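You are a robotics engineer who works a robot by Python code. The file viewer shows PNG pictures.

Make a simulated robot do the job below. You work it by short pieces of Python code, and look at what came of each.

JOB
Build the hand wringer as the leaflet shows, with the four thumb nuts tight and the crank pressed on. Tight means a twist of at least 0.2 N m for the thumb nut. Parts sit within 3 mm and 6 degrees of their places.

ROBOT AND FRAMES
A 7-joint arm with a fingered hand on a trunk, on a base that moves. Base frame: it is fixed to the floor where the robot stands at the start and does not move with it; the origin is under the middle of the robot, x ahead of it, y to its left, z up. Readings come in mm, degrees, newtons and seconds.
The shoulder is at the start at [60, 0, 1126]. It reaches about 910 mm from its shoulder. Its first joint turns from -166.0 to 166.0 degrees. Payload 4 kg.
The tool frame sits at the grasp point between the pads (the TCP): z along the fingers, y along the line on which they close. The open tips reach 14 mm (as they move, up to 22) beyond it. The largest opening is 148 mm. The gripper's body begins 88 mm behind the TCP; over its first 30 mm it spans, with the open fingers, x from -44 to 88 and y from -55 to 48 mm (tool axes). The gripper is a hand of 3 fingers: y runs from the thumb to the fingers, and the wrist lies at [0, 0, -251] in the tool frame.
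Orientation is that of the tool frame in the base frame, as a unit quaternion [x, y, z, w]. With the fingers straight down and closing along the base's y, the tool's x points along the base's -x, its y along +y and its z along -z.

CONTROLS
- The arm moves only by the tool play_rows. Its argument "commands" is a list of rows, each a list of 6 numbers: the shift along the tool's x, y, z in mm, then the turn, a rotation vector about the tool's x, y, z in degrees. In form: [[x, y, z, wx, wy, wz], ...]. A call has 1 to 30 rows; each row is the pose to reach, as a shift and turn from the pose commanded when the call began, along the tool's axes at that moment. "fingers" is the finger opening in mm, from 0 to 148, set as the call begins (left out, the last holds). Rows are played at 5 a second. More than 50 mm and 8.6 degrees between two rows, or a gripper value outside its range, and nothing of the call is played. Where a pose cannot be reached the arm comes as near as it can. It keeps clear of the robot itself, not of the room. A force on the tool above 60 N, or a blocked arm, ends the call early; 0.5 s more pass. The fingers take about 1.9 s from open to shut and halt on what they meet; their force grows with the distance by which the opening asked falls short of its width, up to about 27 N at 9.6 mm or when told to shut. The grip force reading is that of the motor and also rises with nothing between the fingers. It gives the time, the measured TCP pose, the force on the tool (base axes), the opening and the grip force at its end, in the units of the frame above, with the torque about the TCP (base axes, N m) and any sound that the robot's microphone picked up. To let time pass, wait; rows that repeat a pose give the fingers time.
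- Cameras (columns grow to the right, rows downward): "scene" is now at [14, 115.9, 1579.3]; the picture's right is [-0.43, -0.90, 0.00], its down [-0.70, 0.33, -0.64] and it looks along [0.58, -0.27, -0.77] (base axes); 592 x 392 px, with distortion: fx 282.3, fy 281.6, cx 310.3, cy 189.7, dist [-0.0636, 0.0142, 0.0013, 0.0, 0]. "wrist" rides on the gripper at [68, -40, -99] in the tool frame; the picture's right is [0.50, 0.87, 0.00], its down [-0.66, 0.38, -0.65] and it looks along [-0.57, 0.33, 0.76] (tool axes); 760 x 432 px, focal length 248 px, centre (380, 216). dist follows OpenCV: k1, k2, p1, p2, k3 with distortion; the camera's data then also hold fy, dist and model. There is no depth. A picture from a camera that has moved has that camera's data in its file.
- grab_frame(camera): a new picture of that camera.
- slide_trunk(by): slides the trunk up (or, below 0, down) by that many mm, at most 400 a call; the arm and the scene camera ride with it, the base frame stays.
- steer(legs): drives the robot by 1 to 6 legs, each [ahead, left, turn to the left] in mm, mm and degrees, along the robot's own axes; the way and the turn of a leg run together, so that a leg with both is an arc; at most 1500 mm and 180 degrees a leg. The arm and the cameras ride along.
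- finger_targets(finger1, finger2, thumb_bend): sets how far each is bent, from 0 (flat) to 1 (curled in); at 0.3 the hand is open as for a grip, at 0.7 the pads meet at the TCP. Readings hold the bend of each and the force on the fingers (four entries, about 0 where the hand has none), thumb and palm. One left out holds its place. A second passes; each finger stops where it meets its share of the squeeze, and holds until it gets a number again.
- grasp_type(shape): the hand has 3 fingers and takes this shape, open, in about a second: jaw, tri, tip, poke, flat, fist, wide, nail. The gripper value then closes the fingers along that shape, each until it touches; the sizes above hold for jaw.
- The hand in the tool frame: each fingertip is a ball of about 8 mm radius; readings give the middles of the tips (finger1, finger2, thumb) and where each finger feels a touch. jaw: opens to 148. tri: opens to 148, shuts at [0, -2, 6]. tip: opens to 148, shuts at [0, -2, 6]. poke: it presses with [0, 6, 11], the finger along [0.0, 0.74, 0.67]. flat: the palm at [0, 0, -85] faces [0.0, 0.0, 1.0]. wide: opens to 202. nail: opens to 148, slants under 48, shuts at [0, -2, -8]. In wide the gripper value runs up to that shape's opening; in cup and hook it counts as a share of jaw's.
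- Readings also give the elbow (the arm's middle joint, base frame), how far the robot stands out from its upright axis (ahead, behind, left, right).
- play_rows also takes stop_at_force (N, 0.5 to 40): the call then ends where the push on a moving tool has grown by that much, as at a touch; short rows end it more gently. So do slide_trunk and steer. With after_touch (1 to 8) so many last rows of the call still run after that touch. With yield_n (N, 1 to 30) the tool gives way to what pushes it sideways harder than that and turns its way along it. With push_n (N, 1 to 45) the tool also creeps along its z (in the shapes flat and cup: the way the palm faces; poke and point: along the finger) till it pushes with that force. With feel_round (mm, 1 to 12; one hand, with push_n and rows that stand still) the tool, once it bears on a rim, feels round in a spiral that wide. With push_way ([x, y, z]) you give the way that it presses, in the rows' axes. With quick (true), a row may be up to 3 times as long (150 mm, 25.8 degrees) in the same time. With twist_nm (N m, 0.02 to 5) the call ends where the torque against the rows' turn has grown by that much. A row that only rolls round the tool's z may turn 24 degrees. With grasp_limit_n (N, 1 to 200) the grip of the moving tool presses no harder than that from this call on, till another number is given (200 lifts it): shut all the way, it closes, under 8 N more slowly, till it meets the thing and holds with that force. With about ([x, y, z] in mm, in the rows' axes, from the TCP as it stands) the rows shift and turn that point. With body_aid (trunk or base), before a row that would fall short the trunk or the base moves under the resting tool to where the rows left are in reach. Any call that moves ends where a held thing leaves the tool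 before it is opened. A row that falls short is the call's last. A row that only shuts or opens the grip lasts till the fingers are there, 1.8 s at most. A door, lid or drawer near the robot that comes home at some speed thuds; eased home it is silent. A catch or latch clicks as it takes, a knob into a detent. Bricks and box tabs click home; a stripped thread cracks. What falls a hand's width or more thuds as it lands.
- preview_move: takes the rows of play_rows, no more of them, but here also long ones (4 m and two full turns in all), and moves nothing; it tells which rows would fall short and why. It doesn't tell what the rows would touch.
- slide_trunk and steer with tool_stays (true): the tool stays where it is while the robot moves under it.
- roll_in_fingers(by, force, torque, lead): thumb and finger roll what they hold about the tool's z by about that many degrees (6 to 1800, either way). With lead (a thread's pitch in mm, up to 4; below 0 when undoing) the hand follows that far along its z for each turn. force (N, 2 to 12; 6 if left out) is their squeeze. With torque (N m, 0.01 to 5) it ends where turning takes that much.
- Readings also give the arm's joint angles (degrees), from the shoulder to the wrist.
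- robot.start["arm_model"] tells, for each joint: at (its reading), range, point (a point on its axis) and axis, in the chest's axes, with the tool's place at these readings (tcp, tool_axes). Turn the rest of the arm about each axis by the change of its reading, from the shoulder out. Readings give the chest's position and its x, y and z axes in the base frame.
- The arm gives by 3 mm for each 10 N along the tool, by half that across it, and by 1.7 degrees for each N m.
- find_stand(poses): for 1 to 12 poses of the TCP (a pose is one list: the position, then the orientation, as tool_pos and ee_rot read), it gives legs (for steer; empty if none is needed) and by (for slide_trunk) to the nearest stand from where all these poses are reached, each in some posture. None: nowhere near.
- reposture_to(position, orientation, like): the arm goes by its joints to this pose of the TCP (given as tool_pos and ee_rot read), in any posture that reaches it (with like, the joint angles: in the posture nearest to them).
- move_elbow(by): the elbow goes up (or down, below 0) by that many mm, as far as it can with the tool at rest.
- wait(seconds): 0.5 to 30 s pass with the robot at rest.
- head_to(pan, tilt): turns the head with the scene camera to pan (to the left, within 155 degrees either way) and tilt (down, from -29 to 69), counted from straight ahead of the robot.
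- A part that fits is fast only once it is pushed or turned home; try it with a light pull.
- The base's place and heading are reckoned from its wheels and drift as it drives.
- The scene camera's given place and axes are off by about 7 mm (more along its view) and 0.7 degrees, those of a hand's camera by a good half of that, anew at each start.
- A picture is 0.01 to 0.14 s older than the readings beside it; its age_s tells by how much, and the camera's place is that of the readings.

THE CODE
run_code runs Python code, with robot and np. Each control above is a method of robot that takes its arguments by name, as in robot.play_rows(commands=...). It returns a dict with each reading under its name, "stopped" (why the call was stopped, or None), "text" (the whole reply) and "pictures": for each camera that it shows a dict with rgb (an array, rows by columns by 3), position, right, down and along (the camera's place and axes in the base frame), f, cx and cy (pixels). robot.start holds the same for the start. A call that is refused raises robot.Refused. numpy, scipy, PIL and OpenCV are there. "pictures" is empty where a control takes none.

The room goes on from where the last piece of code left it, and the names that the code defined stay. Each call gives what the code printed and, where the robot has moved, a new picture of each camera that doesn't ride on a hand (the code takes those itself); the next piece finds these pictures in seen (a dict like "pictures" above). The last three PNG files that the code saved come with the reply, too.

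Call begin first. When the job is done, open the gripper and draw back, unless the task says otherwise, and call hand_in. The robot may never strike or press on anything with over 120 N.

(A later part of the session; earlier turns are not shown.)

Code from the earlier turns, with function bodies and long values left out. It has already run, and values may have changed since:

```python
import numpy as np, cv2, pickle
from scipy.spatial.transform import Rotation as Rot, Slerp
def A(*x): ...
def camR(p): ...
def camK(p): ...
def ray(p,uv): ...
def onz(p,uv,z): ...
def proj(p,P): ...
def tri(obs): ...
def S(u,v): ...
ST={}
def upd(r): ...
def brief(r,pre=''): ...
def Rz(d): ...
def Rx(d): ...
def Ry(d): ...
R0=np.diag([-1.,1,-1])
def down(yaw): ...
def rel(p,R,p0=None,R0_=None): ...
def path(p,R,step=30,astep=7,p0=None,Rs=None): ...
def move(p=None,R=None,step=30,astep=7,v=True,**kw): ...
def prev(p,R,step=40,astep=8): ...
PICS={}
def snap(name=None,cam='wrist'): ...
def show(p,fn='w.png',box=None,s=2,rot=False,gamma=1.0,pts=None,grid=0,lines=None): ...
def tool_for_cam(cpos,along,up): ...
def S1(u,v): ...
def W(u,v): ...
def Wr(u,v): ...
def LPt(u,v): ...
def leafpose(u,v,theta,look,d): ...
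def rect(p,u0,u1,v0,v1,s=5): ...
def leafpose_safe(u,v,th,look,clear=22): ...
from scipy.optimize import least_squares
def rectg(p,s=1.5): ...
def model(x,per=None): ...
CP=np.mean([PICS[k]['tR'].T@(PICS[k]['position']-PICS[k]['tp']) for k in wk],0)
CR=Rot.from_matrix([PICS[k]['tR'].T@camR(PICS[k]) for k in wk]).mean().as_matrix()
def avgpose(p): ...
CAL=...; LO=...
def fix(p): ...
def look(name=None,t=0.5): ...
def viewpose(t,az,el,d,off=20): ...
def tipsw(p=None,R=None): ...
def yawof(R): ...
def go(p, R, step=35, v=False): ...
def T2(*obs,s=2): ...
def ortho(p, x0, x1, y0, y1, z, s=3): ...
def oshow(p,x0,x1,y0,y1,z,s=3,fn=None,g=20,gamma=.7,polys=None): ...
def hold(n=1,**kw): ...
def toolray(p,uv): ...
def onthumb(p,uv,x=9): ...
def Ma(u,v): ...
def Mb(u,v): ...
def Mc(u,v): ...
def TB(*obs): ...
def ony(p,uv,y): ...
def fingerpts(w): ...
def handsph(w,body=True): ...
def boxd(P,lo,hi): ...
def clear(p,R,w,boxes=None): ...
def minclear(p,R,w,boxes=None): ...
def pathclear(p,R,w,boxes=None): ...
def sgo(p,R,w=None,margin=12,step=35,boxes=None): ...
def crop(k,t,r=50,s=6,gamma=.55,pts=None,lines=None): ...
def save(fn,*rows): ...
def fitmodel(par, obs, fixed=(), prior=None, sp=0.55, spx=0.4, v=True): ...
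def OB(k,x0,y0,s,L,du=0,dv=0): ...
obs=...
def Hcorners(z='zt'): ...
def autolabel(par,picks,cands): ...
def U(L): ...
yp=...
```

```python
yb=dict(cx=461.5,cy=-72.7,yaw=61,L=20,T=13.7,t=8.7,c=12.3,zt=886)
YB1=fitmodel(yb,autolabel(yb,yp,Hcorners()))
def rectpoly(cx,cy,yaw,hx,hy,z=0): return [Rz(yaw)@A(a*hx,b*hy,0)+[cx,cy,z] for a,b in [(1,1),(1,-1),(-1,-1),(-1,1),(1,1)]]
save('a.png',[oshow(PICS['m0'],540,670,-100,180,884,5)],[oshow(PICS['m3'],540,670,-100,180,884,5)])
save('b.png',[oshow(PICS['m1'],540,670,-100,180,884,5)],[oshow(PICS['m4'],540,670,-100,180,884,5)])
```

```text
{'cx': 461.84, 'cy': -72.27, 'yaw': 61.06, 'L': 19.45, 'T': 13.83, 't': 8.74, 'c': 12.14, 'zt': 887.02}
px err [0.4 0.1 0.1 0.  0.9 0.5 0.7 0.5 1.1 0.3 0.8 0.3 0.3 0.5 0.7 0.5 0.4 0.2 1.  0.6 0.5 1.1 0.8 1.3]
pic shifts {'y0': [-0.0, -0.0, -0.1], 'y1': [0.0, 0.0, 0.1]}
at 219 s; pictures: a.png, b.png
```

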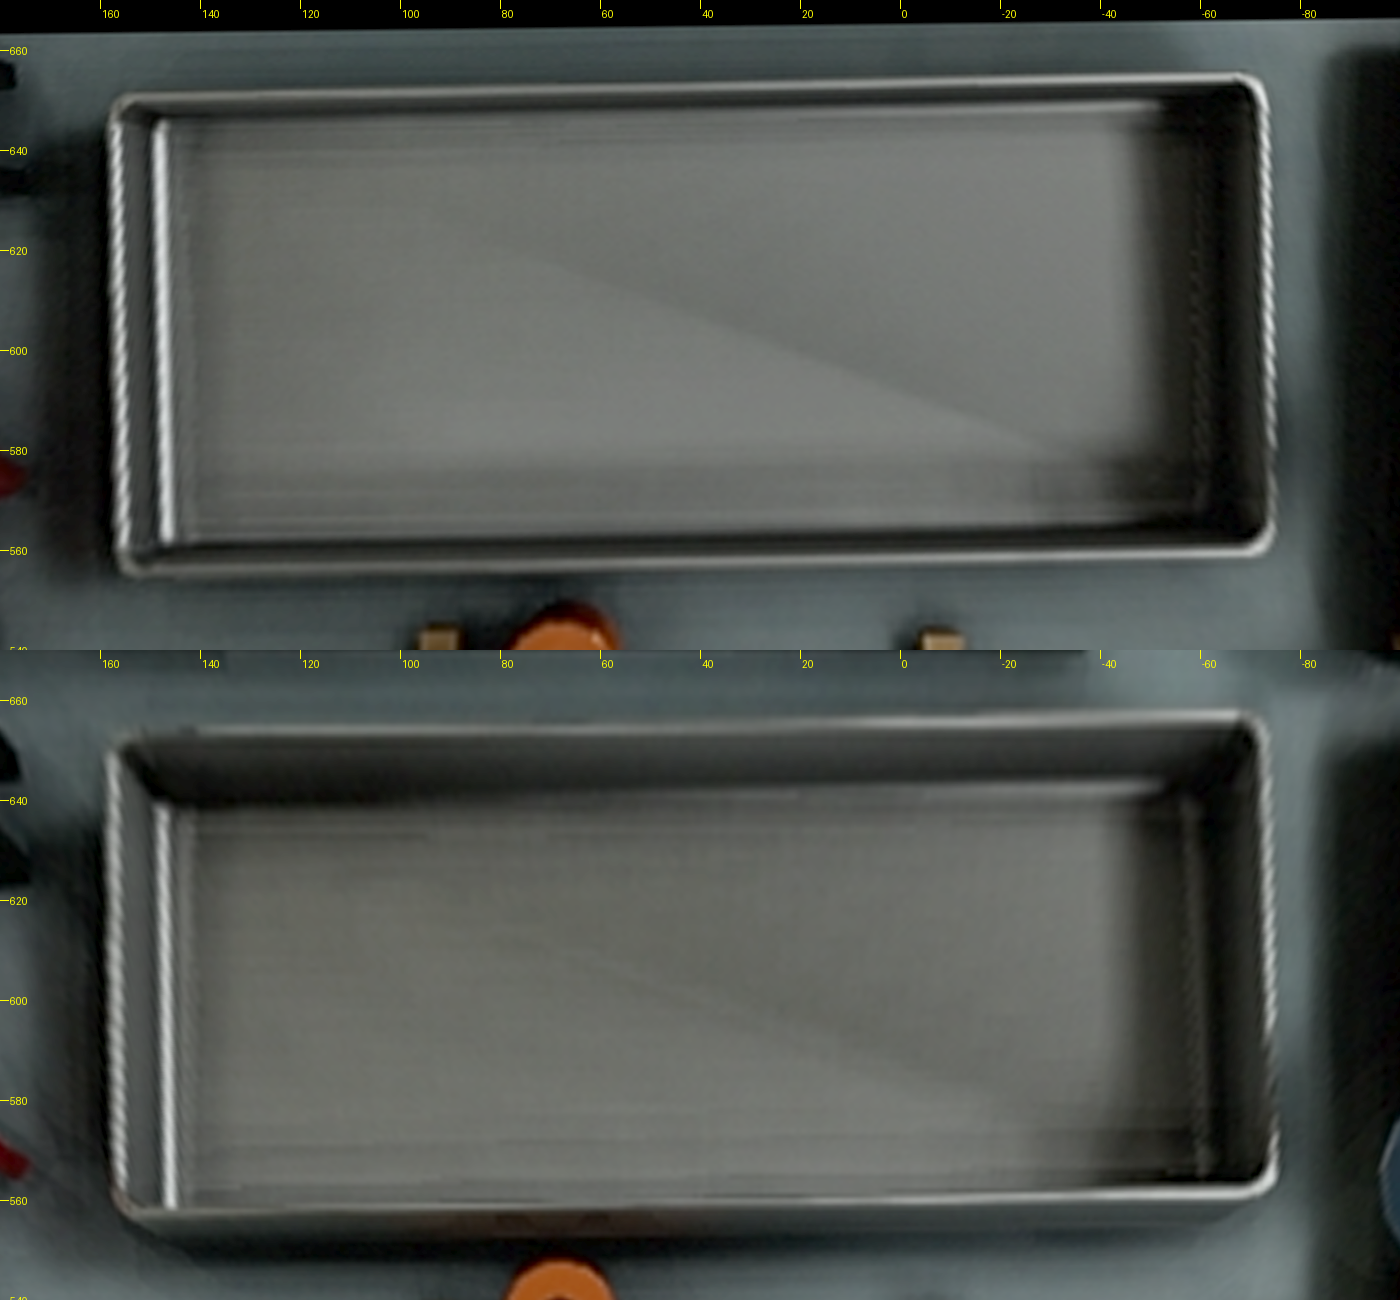

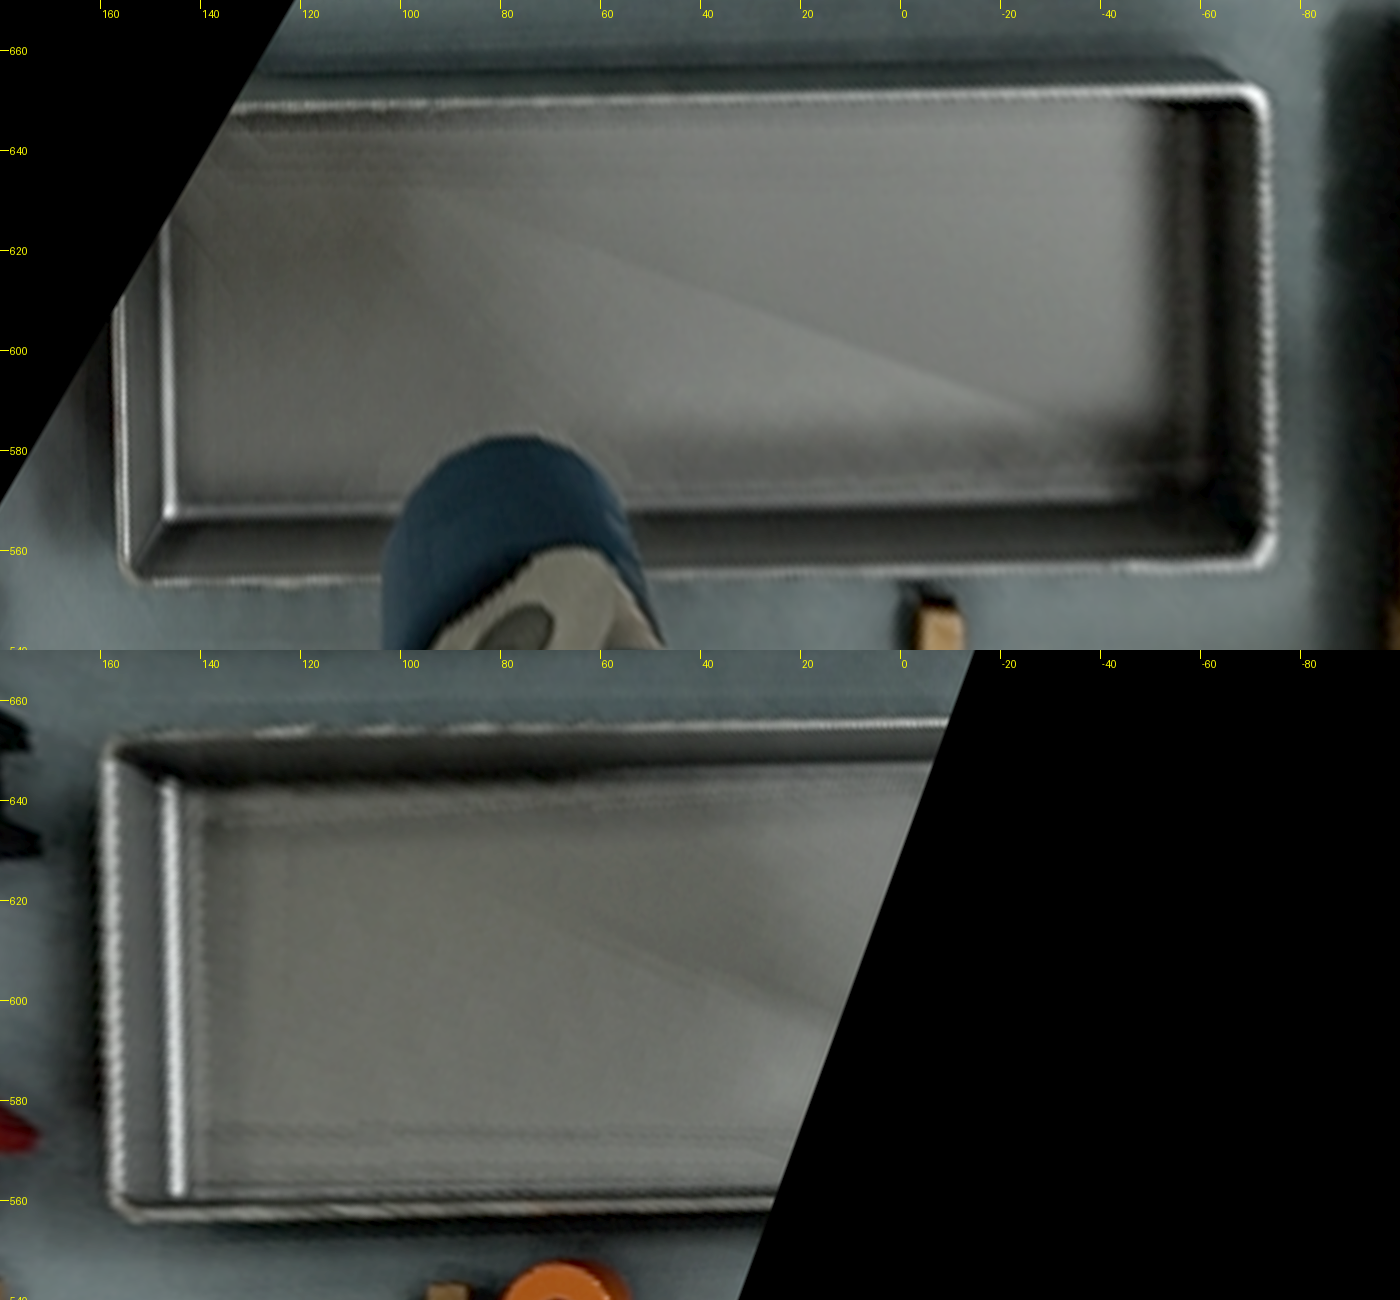

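```python
def creep(d,f=2,n=None,step=3,**kw):
    d=np.array(d,float); L=np.linalg.norm(d); n=n or int(min(30,max(1,np.ceil(L/step))))
    dt=ST['R'].T@d
    r=upd(robot.play_rows(commands=[list(map(float,dt*k/n))+[0,0,0] for k in range(1,n+1)],stop_at_force=f,**kw)); return r
sgo([600,-200,1130],down(0)); move([560,28,1000],down(0),fingers=8,v=False); move([527,28,900],down(0))
r=creep([0,0,-30],2,step=1.5); brief(r); print(r['text'])
r=upd(robot.wait(seconds=.5)); brief(r); q=look()
print(q['ap'],tipsw(q['ap'],q['aR']))
move(ST['p']+A(0,0,60)); show(q,'a.png',gamma=.7)
```

```text
p [525.3  29.8 900.8] yaw 0.1 z [0.0, 0.0, -1.0] F [0.  1.1 0.9] T [0.02, 0.0, 0.01] w 8.4 gf 0.0 stop None
     joints allow a turn about the tool's z of: [280.0, -170.0]
 p [524.6  29.8 889.5] yaw 0.1 z [0.0, 0.0, -1.0] F [ 0.9 -0.1  1.2] T [0.0, 0.02, -0.02] w 8.4 gf 0.0 stop stopped in row 10: the force on the tool changed by as much as was asked; the commanded pose now lies on the row's line, as far along as the tool got
     touch: [[20.9, 9.8, 6.5], -, -] | joints allow a turn about the tool's z of: [280.0, -170.0] | stopped in row 10: the force on the tool changed by as much as was asked; the commanded pose now lies on the row's line, as far along as the tool got
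clock: 227.5
tool_pos: [524.6, 29.8, 889.5]
ee_rot: [-0.001, 1.0, 0.0, 0.0]
contact_force: [0.9, -0.1, 1.2]
wrist_torque: [0.0, 0.02, -0.02]
grip_width: 8.4
grasp_force: 0.0
shape: jaw
bend: [0.68, 0.68, 0.68]
finger forces: [0.6, 0.1, 0.0, 0.0, 0.0, 0.1]
fingertips: [[11.0, 6.4, 5.7], [-9.8, 5.9, 6.1], [0.0, -12.1, 5.3]]
touch: [[20.9, 9.8, 6.5], -, -]
joint angles: [5.9, 41.2, 49.4, 119.4, -48.3, 42.0, -14.8]
elbow: [440.2, -189.5, 1363.7]
joints allow a turn about the tool's z of: [280.0, -170.0]
trunk travel left (down, up): [-562.0, 28.0]
robot x, y, heading: [134.9, -196.4, -0.2]
stands out: [439.0, 327.0, 328.0, 294.0]
chest position: [139.4, -194.9, 1126.3]
chest axes: [[1.0, 0.0005, -0.0001], [-0.0005, 1.0, -0.0001], [0.0001, 0.0001, 1.0]]
head pan, tilt: [-5.0, 50.1]
stopped in row 10: the force on the tool changed by as much as was asked; the commanded pose now lies on the row's line, as far along as the tool got
 p [524.6  29.9 889.6] yaw 0.1 z [0.0, 0.0, -1.0] F [ 0.4 -1.1  0.7] T [0.0, 0.04, -0.02] w 8.5 gf 0.1 stop None
     mean force: [0.48, 0.09, 0.73] | touch: [[22.6, 9.7, 7.3], -, -]
[524.   29.1 889.5] [[513.3  36.5 884.3]
 [533.8  35.1 883.3]
 [524.1  17.  884.2]]
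 p [524.   28.7 951.6] yaw -0.2 z [-0.004, 0.004, -1.0] F [ 0.2 -0.4  0.6] T [0.0, 0.02, -0.04] w 8.4 gf 0.1 stop None
     joints allow a turn about the tool's z of: [280.0, -170.0]
at 230 s; pictures: scene, a.png
```

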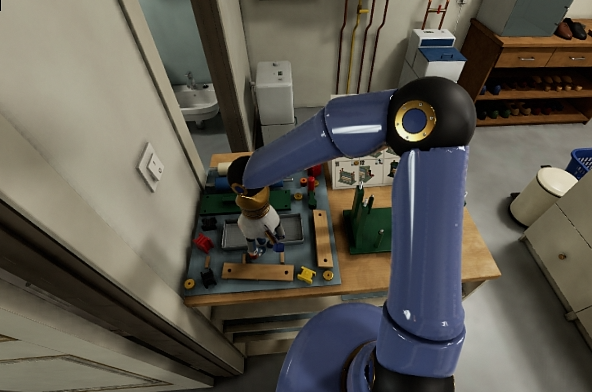

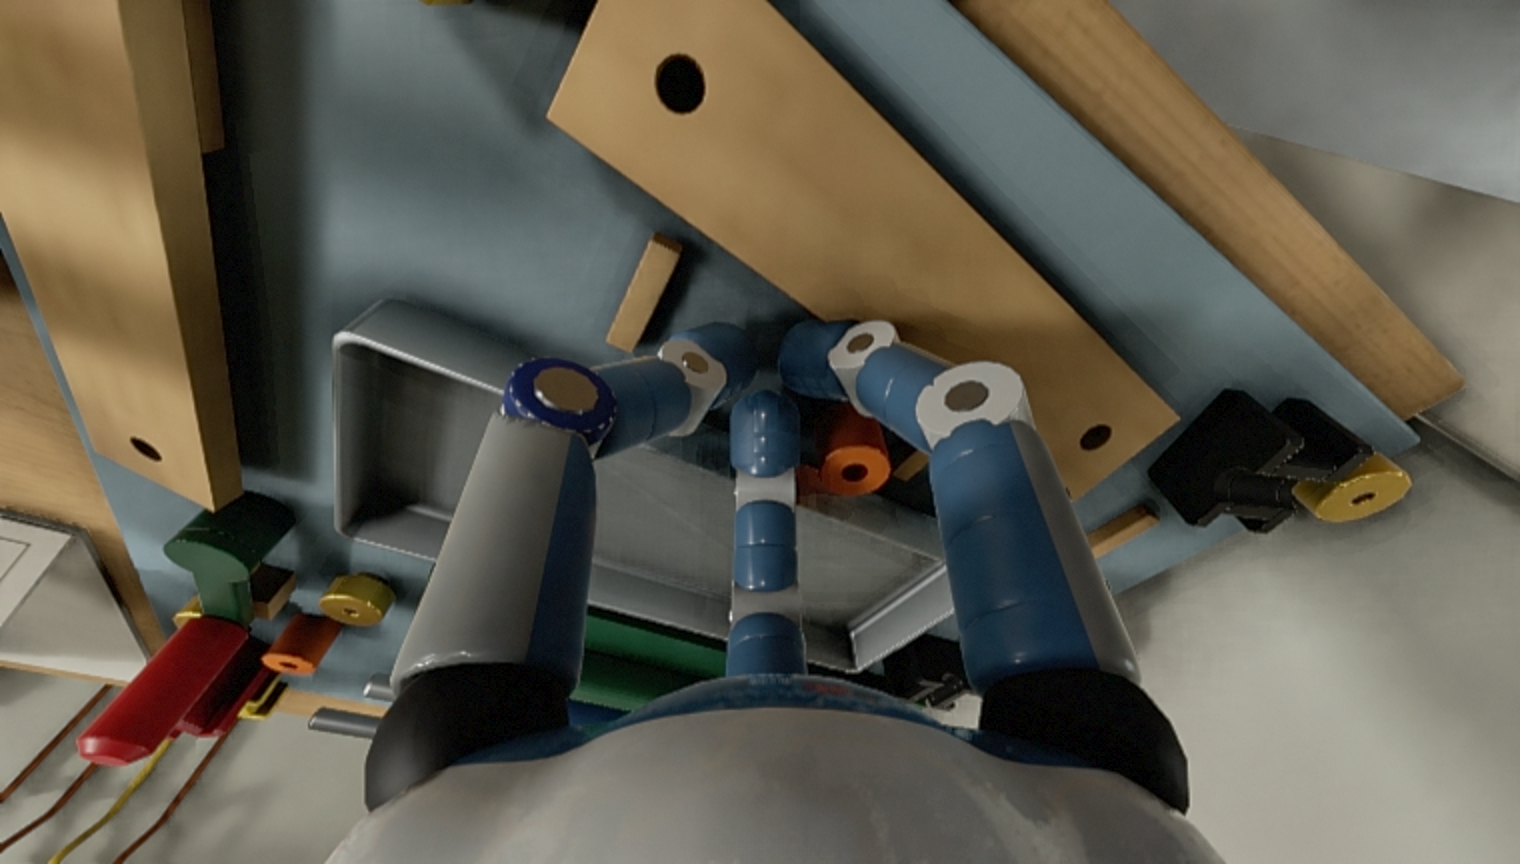

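```python
lib4=r'''
KF=dict(vp=.5,vr=.01,last=None,lastc=None)
def kmeas(p,R,sp=.75,sr=.11):
    k=KF['vp']/(KF['vp']+sp**2); ST['p']=ST['p']+k*(p-ST['p']); KF['vp']*=1-k
    k=KF['vr']/(KF['vr']+sr**2); ST['R']=ST['R']@Rot.from_rotvec(k*Rot.from_matrix(ST['R'].T@R).as_rotvec()).as_matrix(); KF['vr']*=1-k
def upd(r,row=None,reset=False):
    if 'tool_pos' not in r: return r
    mp=np.array(r['tool_pos'],float); mR=Rot.from_quat(r['ee_rot']).as_matrix(); ST['r']=r; ST['mp']=mp; ST['mR']=mR
    F=np.array(r['contact_force'])-ST.get('F0',0)
    if row is not None:
        row=np.array(row,float); ST['p']=ST['p']+ST['R']@row[:3]; ST['R']=ST['R']@Rot.from_rotvec(row[3:],degrees=True).as_matrix()
        KF['vp']+=.02+(.003*np.linalg.norm(row[:3]))**2+(.01*np.linalg.norm(row[3:]))**2; KF['vr']+=.0003+(.003*np.linalg.norm(row[3:]))**2
    loaded=np.linalg.norm(F)>2.5
    Ft=mR.T@F; give=mR@(Ft*[.15,.15,.3]) if loaded else 0*F
    cp=mp-give
    if reset or r['stopped'] or 'short by' in r['text'] or np.linalg.norm(cp-ST['p'])>3.5 or np.linalg.norm(Rot.from_matrix(ST['R'].T@mR).as_rotvec(degrees=True))>2.5:
        ST['p']=cp; KF['vp']=.6
        if reset or not loaded or np.linalg.norm(Rot.from_matrix(ST['R'].T@mR).as_rotvec(degrees=True))>1.5: ST['R']=mR; KF['vr']=.012
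    elif not loaded and (KF['last'] is None or np.abs(mp-KF['last']).max()>.25): kmeas(mp,mR)
    KF['last']=mp
    return r
def rows(cmds,**kw):
    cmds=[[float(x) for x in c] for c in cmds]
    r=robot.play_rows(commands=cmds,**kw)
    special=any(k in kw for k in ('push_n','yield_n','about','body_aid'))
    return upd(r,None if (r['stopped'] or special) else cmds[-1],reset=special)
def hold(n=1,**kw): return rows([[0]*6]*n,**kw)
def move(p=None,R=None,step=30,astep=7,v=True,**kw):
    p=ST['p'].copy() if p is None else np.array(p,float); R=ST['R'].copy() if R is None else R
    P=path(p,R,step,astep)
    while P:
        ch,P=P[:30],P[30:]
        r=rows([rel(a,b) for a,b in ch],**kw)
        if r['stopped']: break
    if v: brief(r)
    return r
def creep(d,f=2,n=None,step=3,**kw):
    d=np.array(d,float); L=np.linalg.norm(d); n=n or int(min(30,max(1,np.ceil(L/step))))
    dt=ST['R'].T@d
    return rows([list(dt*k/n)+[0,0,0] for k in range(1,n+1)],stop_at_force=f,**kw)
def look(name=None,t=0.5):
    upd(robot.wait(seconds=t)); p=snap()
    Rt=Rot.from_matrix(camR(p)).as_matrix()@CR.T; tp=p['position']-Rt@CP
    F=np.array(ST['r']['contact_force'])-ST.get('F0',0)
    if np.linalg.norm(F)<2.5:
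        if KF['lastc'] is None or np.abs(tp-KF['lastc']).max()>.25: kmeas(tp,Rt)
        KF['lastc']=tp; ap,aR=ST['p'].copy(),ST['R'].copy()
    else:
        aR=Rot.from_matrix([Rt,ST['mR']]).mean().as_matrix(); ap=.5*(tp+ST['mp'])
    Rc=aR@CR; pos=ap+aR@CP+Rc@CAL['dp']; Rc=Rc@Rot.from_rotvec(CAL['dr'],degrees=True).as_matrix()
    p=dict(p,rawtp=tp,mp=ST['mp'],position=pos,right=Rc[:,0],down=Rc[:,1],along=Rc[:,2],f=CAL['f'],cx=379.5,cy=215.5,ap=ap,aR=aR)
    if name: PICS[name]=p; pickle.dump(p,open('pic_%s.pkl'%name,'wb'))
    return p
def brief(r,pre=''):
    R=ST['R']
    print(pre,'est',ST['p'],'meas',np.array(r['tool_pos']),'yaw %.1f'%yawof(R),'z',np.round(R[:,2],3).tolist(),'F',np.array(r.get('mean force',r['contact_force'])),'T',r['wrist_torque'],'w',r['grip_width'],'gf',r['grasp_force'],'ff',r['finger forces'][:2],r['finger forces'][4:])
    extra=[l for l in r['text'].split('\n') if l.split(':')[0] not in ('clock','tool_pos','ee_rot','contact_force','wrist_torque','grip_width','grasp_force','shape','bend','finger forces','fingertips','joint angles','elbow','trunk travel left (down, up)','robot x, y, heading','stands out','chest position','chest axes','head pan, tilt','mean force',"joints allow a turn about the tool's z of")]
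    if extra: print('    ',' | '.join(e[:230] for e in extra))
'''
open('lib4.py','w').write(lib4); exec(lib4)
upd(robot.wait(seconds=.5),reset=True)
for p in ([605,41,950],[605,41,930],[605,41,910],[605,41,895]):
    move(p,down(0)); q=look(); print('   cam',q['rawtp'])
r=creep([0,0,-20],2,step=1); brief(r); q=look(); brief(ST['r']); print(q['rawtp'],ST['r']['fingertips'])
move([605,41,950])
```

```text
est [606.3  40.4 949.2] meas [607.4  39.9 948.5] yaw -0.1 z [-0.003, 0.0, -1.0] F [-0.4 -0.1 -0.3] T [0.01, -0.02, -0.01] w 8.4 gf 0.1 ff [0.1, 0.0] [0.1, 0.0]
   cam [604.3  40.4 947.6]
 est [605.2  40.8 929.5] meas [605.8  40.2 928.1] yaw -0.0 z [-0.001, 0.001, -1.0] F [-0.2  0.7  0.3] T [0.04, -0.01, 0.01] w 8.4 gf 0.0 ff [0.0, 0.0] [0.1, 0.0]
   cam [603.9  41.4 928.7]
 est [605.1  40.7 910. ] meas [605.5  39.7 909.9] yaw 0.0 z [0.001, 0.0, -1.0] F [-0.2  0.7 -0.1] T [0.03, -0.02, 0.0] w 8.4 gf 0.1 ff [0.0, 0.0] [0.1, 0.0]
   cam [604.2  42.  909.6]
 est [605.1  41.1 895.1] meas [605.6  41.4 895.3] yaw 0.0 z [0.001, 0.0, -1.0] F [-0.6 -0.1 -0.1] T [-0.01, 0.0, 0.03] w 8.4 gf 0.0 ff [0.0, 0.0] [0.0, 0.0]
   cam [605.9  41.5 894.3]
 est [603.4  40.9 887.5] meas [603.4  40.9 887.5] yaw -0.1 z [0.006, 0.002, -1.0] F [-0.3 -0.2  0.3] T [-0.01, 0.0, -0.03] w 8.7 gf 0.1 ff [0.3, 0.3] [0.0, 0.0]
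     touch: [[11.1, 1.8, 14.9], [-6.7, 9.5, 15.8], -] | stopped in row 10: the force on the tool changed by as much as was asked; the commanded pose now lies on the row's line, as far along as the tool got
 est [603.7  41.9 886.9] meas [603.4  40.9 887.5] yaw -0.1 z [0.005, 0.001, -1.0] F [ 0.1 -0.2  0.4] T [-0.02, 0.01, -0.02] w 8.8 gf 0.0 ff [0.3, 0.0] [0.1, 0.0]
     touch: [[11.8, 2.1, 15.2], -, -]
[604.   42.8 886.4] [[9.2, 5.9, 5.6], [-10.5, 5.9, 5.7], [0.0, -12.1, 5.3]]
 est [605.8  41.5 949.9] meas [607.1  42.3 949.7] yaw -0.1 z [0.005, 0.002, -1.0] F [ 0.7  0.2 -0.1] T [-0.02, -0.02, -0.01] w 8.9 gf 0.2 ff [0.1, 0.0] [0.0, 0.0]
at 240 s; pictures: scene
```

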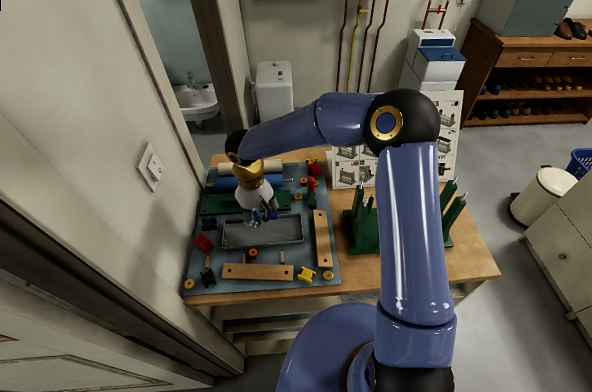

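```python
print('mat corner',TB(('pL2',230,0,5,1374,397),('f3',0,0,2,564,379)))
print('leaflet foot',LO, TB(('pL2',230,0,5,203,523),('c0',0,0,2,1040,175)))
print(TB(('f0',0,0,2,925,381),('pL2',230,0,5,203,523)))
save('a.png',[crop('y1',[440,-155,865],45,6),crop('y0',[440,-155,865],45,6),crop('pL2',[440,-155,865],45,6)],[crop('k0',[525,195,865],45,6),crop('k1',[525,195,865],45,6),crop('m3',[525,195,865],45,6)])
```

```text
mat corner (array([ 436.1, -159.7,  864.9]), array([0.4, 0.4]))
leaflet foot [ 752.7 -177.   856. ] (array([ 757. , -184.2,  868. ]), array([0.7, 0.7]))
(array([ 756.3, -184.7,  868.3]), array([1.1, 1.1]))
y1 origin 420 86 s 6
y0 origin 307 138 s 6
pL2 origin 455 38 s 6
k0 origin 303 64 s 6
k1 origin 398 -2 s 6
m3 origin 496 19 s 6
at 240 s; pictures: a.png
```

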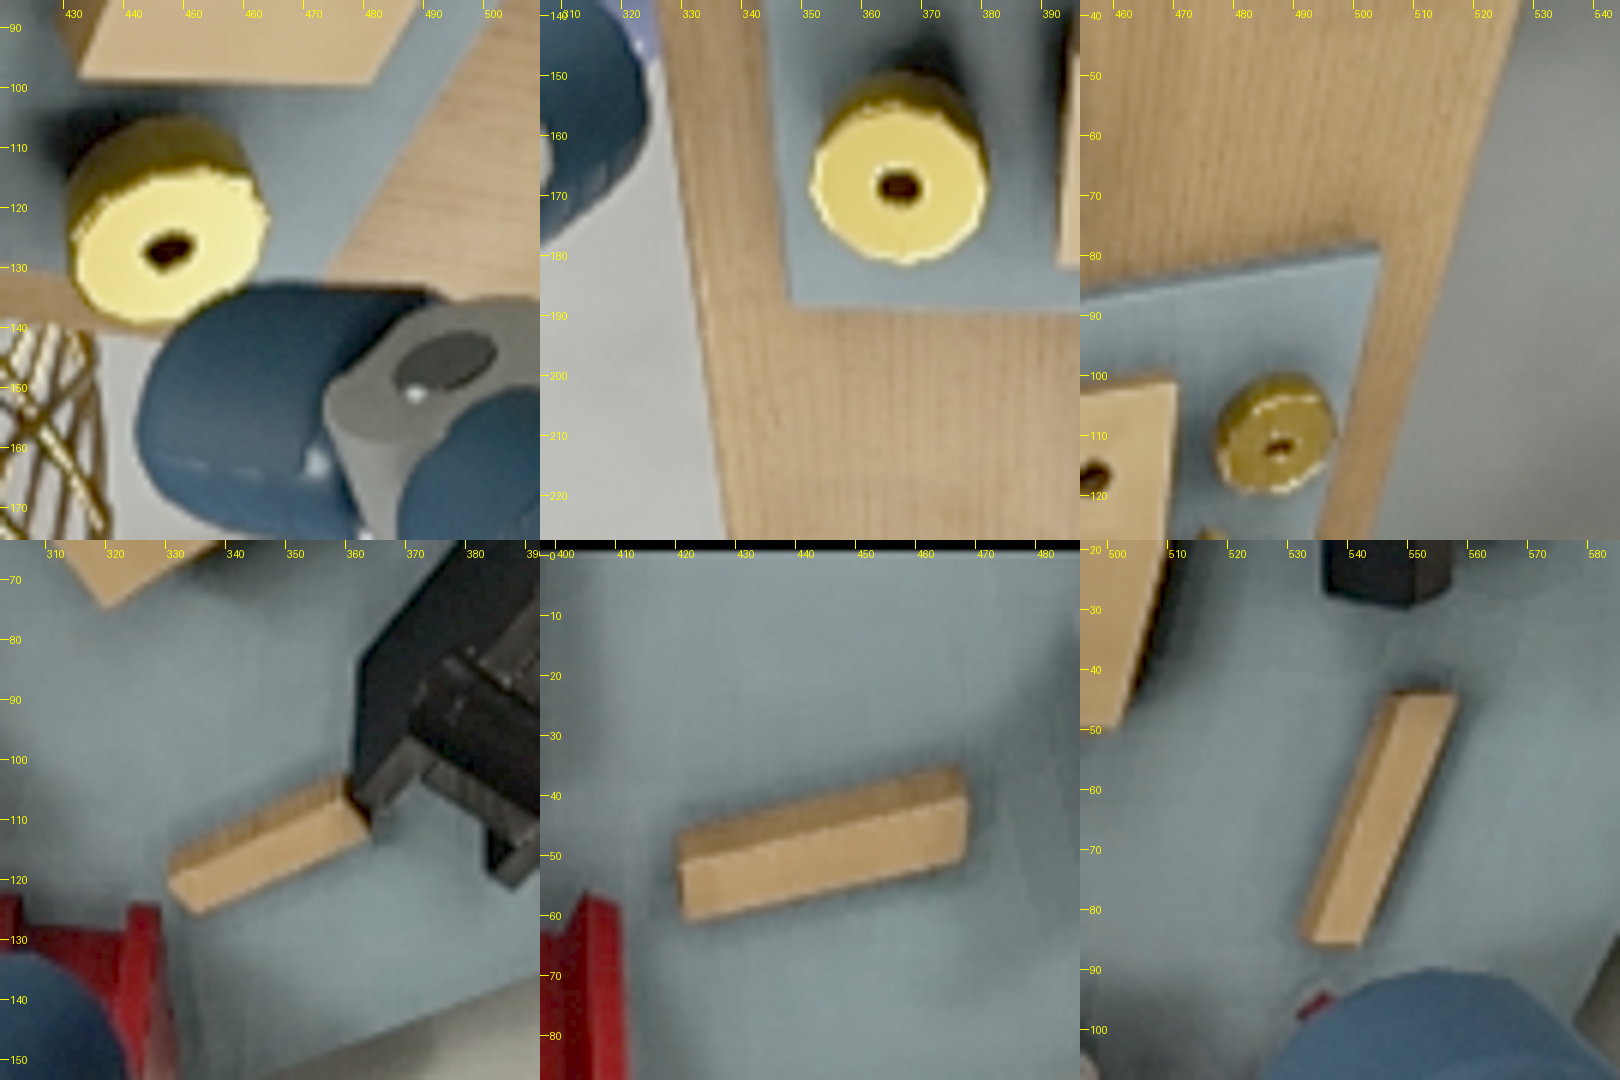

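```python
print(TB(('y0',307,138,6,793-540,307),('pL2',455,38,6,1381-1080,254)))
print('strip top',TB(('k0',303,64,6,197,915-540),('k1',398,-2,6,686-540,921-540),('m3',496,19,6,1360-1080,945-540)))
print('strip foot',TB(('k0',303,64,6,168,858-540),('k1',398,-2,6,678-540,832-540),('m3',496,19,6,1298-1080,933-540)))
move([600,0,1120],down(0),v=False); move([588,-350,1120],down(0),v=False); move([588,-350,930],v=False); move([588,-350,900])
r=creep([0,0,-20],2,step=1); brief(r); q=look(); brief(ST['r']); print(q['rawtp'],ST['r']['fingertips'])
move([588,-350,1120]); move([605,0,1120],down(0),v=False)
```

```text
(array([ 436.1, -159.9,  866.9]), array([0.3, 0.3]))
strip top (array([541.8, 197.4, 875.3]), array([0.1, 0.1, 0.1]))
strip foot (array([541.5, 189.4, 870.2]), array([0.2, 0.3, 0.4]))
 est [ 588.6 -350.5  900. ] meas [ 589.5 -351.3  899.9] yaw 0.0 z [-0.001, -0.001, -1.0] F [-0.4 -0.1 -0.4] T [0.02, 0.0, -0.01] w 8.7 gf 0.0 ff [0.0, 0.0] [0.0, 0.0]
 est [ 589.5 -351.5  889.3] meas [ 589.5 -351.5  889.3] yaw -0.0 z [-0.004, 0.0, -1.0] F [ 0.5 -0.7  1.5] T [0.01, -0.01, -0.03] w 9.1 gf 0.0 ff [0.2, 0.2] [0.4, 0.0]
     touch: [-, -, [-3.4, -13.1, 14.7]] | stopped in row 12: the force on the tool changed by as much as was asked; the commanded pose now lies on the row's line, as far along as the tool got
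 est [ 589.2 -350.8  889.9] meas [ 589.5 -351.5  889.3] yaw 0.0 z [-0.005, -0.0, -1.0] F [-0.2 -0.1  1.3] T [-0.03, -0.01, 0.04] w 9.1 gf 0.0 ff [0.3, 0.2] [0.3, 0.0]
[ 588.9 -350.1  890.4] [[9.2, 5.9, 5.6], [-10.5, 5.9, 5.7], [0.0, -12.1, 5.3]]
 est [ 588.3 -349.4 1120.4] meas [ 588.5 -349.  1120.7] yaw 0.0 z [-0.004, -0.001, -1.0] F [ 0.1 -0.4 -0.4] T [0.03, 0.03, -0.01] w 9.2 gf 0.0 ff [0.0, 0.1] [0.0, 0.1]
at 256 s; pictures: scene
```

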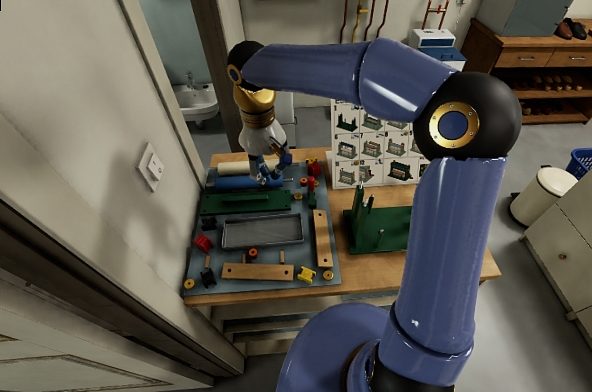

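```python
TR=A(605.5,41.4,887); Rg=down(1.1)@Rx(0)
pg=TR+Rz(1.1)@A(0,-38,0); pg[2]=888.0
move(pg+A(0,0,60),Rg,fingers=121,v=False)
r=upd(robot.finger_targets(thumb_bend=0.53)); print(r['fingertips'],r['grip_width'])
move(pg+A(0,0,18),Rg); q=look('t0'); print(tipsw())
tp=[rectpoly(605.5,41.4,1.1,47.6,115,887)]
show(q,'a.png',gamma=.7,lines=[proj(q,L) for L in tp],pts=proj(q,tipsw()-A(0,0,13)))
```

```text
[[59.8, 33.3, 6.9], [-58.9, 34.5, 6.0], [0.7, -38.9, 6.1]] 78.9
 est [605.9   3.1 905.8] meas [605.1   2.4 905.3] yaw 1.1 z [0.0, -0.0, -1.0] F [0.2 0.2 0.1] T [0.0, -0.01, -0.01] w 79.0 gf 0.1 ff [0.0, 0.1] [0.0, 0.1]
[[544.7  35.1 898.7]
 [663.4  38.6 899.5]
 [605.2 -35.9 899.5]]
at 260 s; pictures: scene, a.png
```

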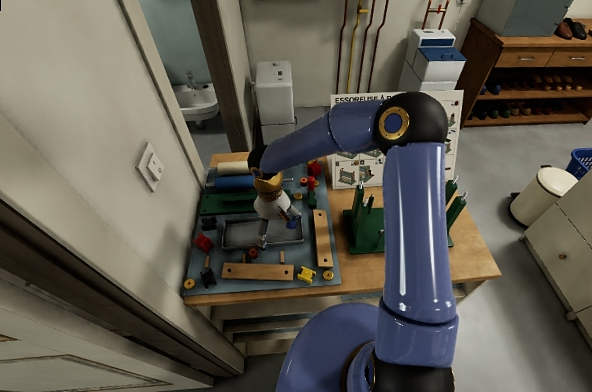

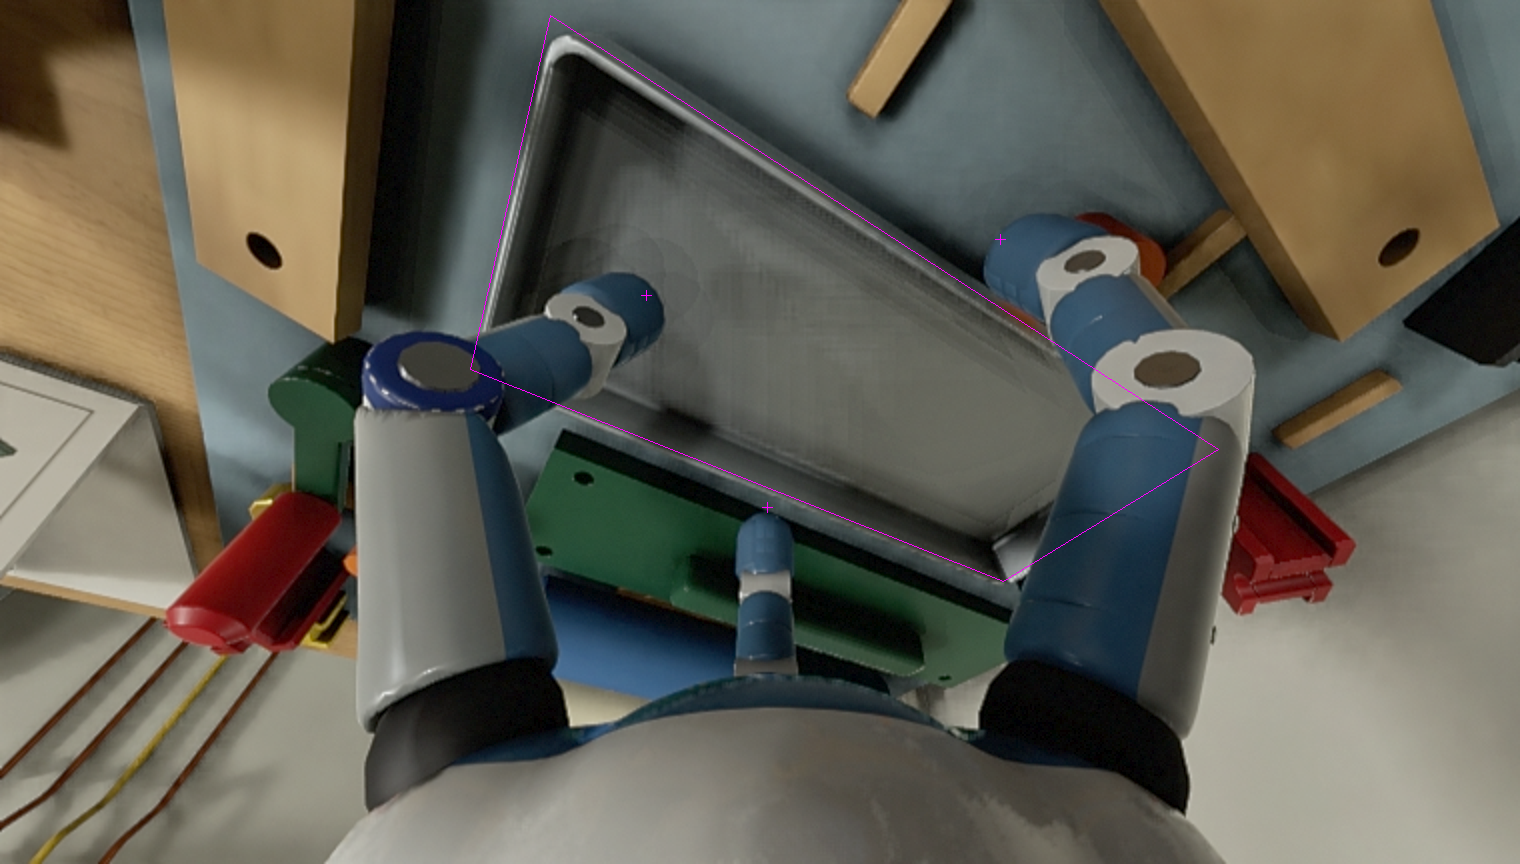

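```python
r=creep([0,0,-20],2,step=1.5); brief(r)
move(ST['p']+A(0,0,0.7),v=False)
r=hold(1,grasp_limit_n=18)
r=upd(robot.finger_targets(finger1=0.5,finger2=0.5)); brief(r); print(r['fingertips'],r['bend'])
r=upd(robot.wait(seconds=.6)); brief(r); print(r['fingertips'],r['bend'])
q=look('t1'); show(q,'a.png',gamma=.7,lines=[proj(q,L) for L in tp])
```

```text
est [603.7   3.6 886.8] meas [603.7   3.6 886.8] yaw 1.0 z [0.0, -0.004, -1.0] F [-0.2  0.  -0.1] T [0.04, 0.01, 0.02] w 76.5 gf 0.1 ff [0.0, 0.1] [0.0, 0.1]
     stopped in row 14: the force on the tool changed by as much as was asked; the commanded pose now lies on the row's line, as far along as the tool got
 est [603.4   3.3 886.6] meas [604.    3.2 886.5] yaw 1.0 z [0.0, -0.003, -1.0] F [0.2 0.7 0.4] T [0.02, 0.04, 0.05] w 70.5 gf 6.4 ff [6.7, 6.6] [0.0, 0.0]
     touch: [[47.9, 27.0, 8.1], [-48.1, 27.7, 7.4], -]
[[53.5, 27.5, 8.2], [-53.7, 28.7, 6.6], [0.4, -39.2, 5.9]] [0.42, 0.41, 0.53]
 est [603.4   3.3 886.6] meas [604.    3.1 886.3] yaw 1.0 z [0.0, -0.003, -1.0] F [-0.1  1.1  0.4] T [0.03, 0.01, -0.03] w 70.6 gf 7.0 ff [7.0, 7.0] [0.0, 0.0]
     touch: [[47.9, 26.9, 6.5], [-48.2, 27.2, 7.2], -]
[[53.6, 28.2, 6.6], [-53.7, 28.7, 6.6], [0.4, -39.2, 5.9]] [0.42, 0.41, 0.53]
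at 266 s; pictures: scene, a.png
```

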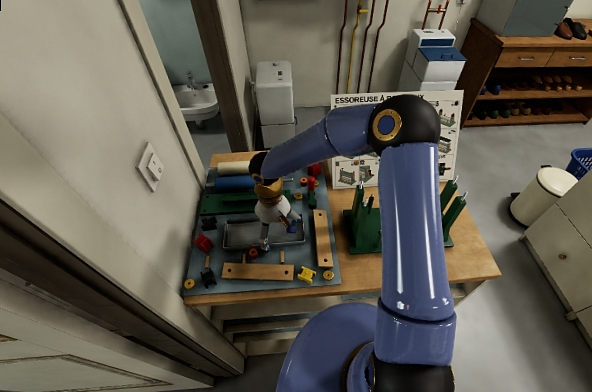

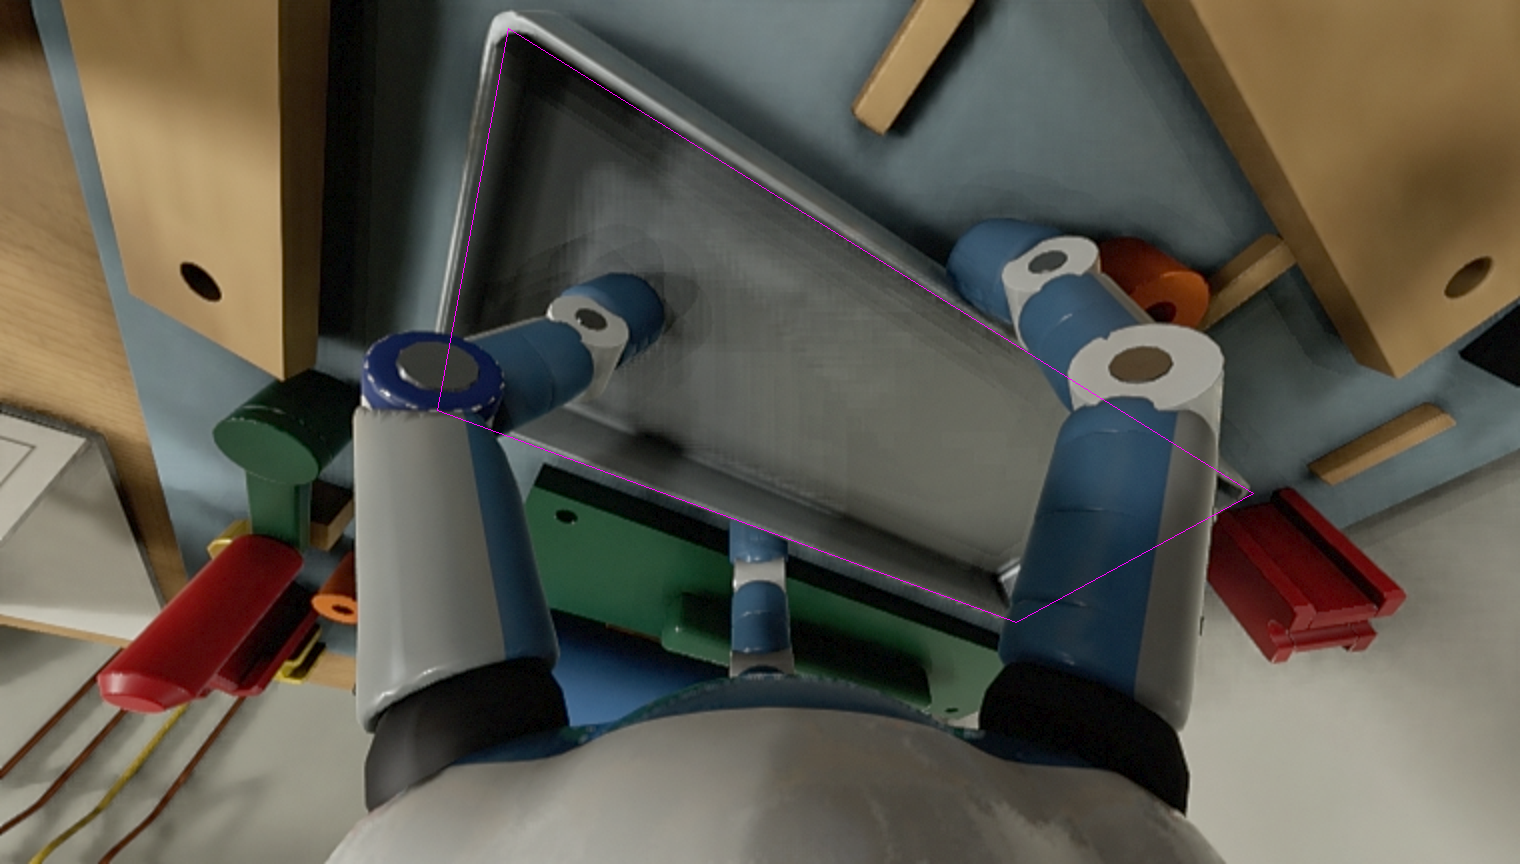

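```python
move(ST['p']+A(0,0,40),step=6); q=look('t2'); brief(ST['r']); print(ST['r']['fingertips'])
def tool2w(q,P): return q['ap']+np.atleast_2d(P)@q['aR'].T
TT=rectpoly(0,35,0,47.6,115,0)
show(q,'a.png',gamma=.7,lines=[proj(q,tool2w(q,TT))])
```

```text
est [603.4   3.5 926.8] meas [603.2   2.9 927.1] yaw 1.0 z [-0.0, -0.003, -1.0] F [ 0.  -0.1 -2.5] T [-0.08, -0.02, -0.02] w 70.6 gf 7.1 ff [7.1, 7.0] [0.3, 0.0]
     touch: [[48.3, 26.5, 7.9], [-48.7, 27.5, 7.1], -]
 est [603.4   3.5 926.8] meas [603.2   2.8 926.9] yaw 1.0 z [-0.0, -0.003, -1.0] F [ 0.5  0.1 -2.4] T [-0.07, 0.01, -0.01] w 70.6 gf 7.1 ff [7.0, 7.0] [0.2, 0.0]
     touch: [[47.9, 26.4, 6.5], [-48.3, 28.2, 7.4], -]
[[53.6, 28.2, 6.6], [-53.7, 28.7, 6.6], [0.4, -39.2, 5.9]]
at 268 s; pictures: scene, a.png
```

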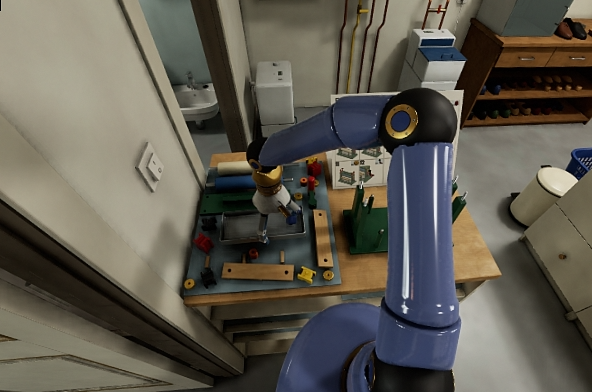

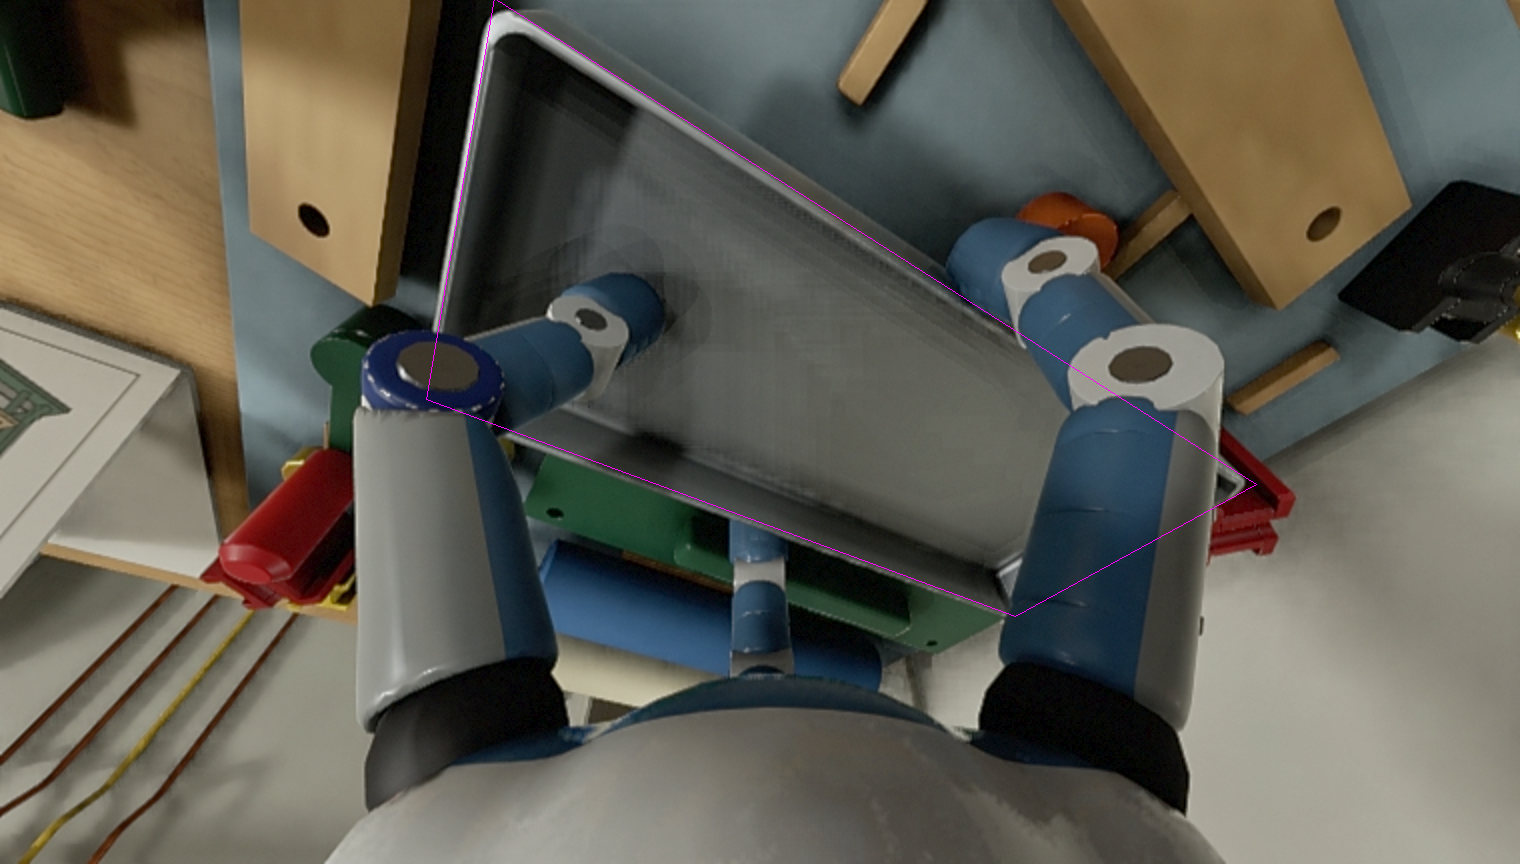

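```python
def toolcam(q):
    # the same picture with the camera expressed in an upright copy of the tool frame (x,z flipped)
    M=R0@q['aR'].T
    return dict(q,position=M@(q['position']-q['ap']),right=M@q['right'],down=M@q['down'],along=M@q['along'])
t2=toolcam(PICS['t2']); PICS['t2t']=t2
oshow(t2,-65,65,-95,165,1.5,6,'a.png',g=10,polys=[rectpoly(0,35.5,0,47.6,115)])
oshow(PICS['t0'],540,670,-90,170,888,6,'b.png',g=10,polys=[rectpoly(605.5,41.4,1.1,47.6,115)])
```

```text
at 268 s; pictures: a.png, b.png
```

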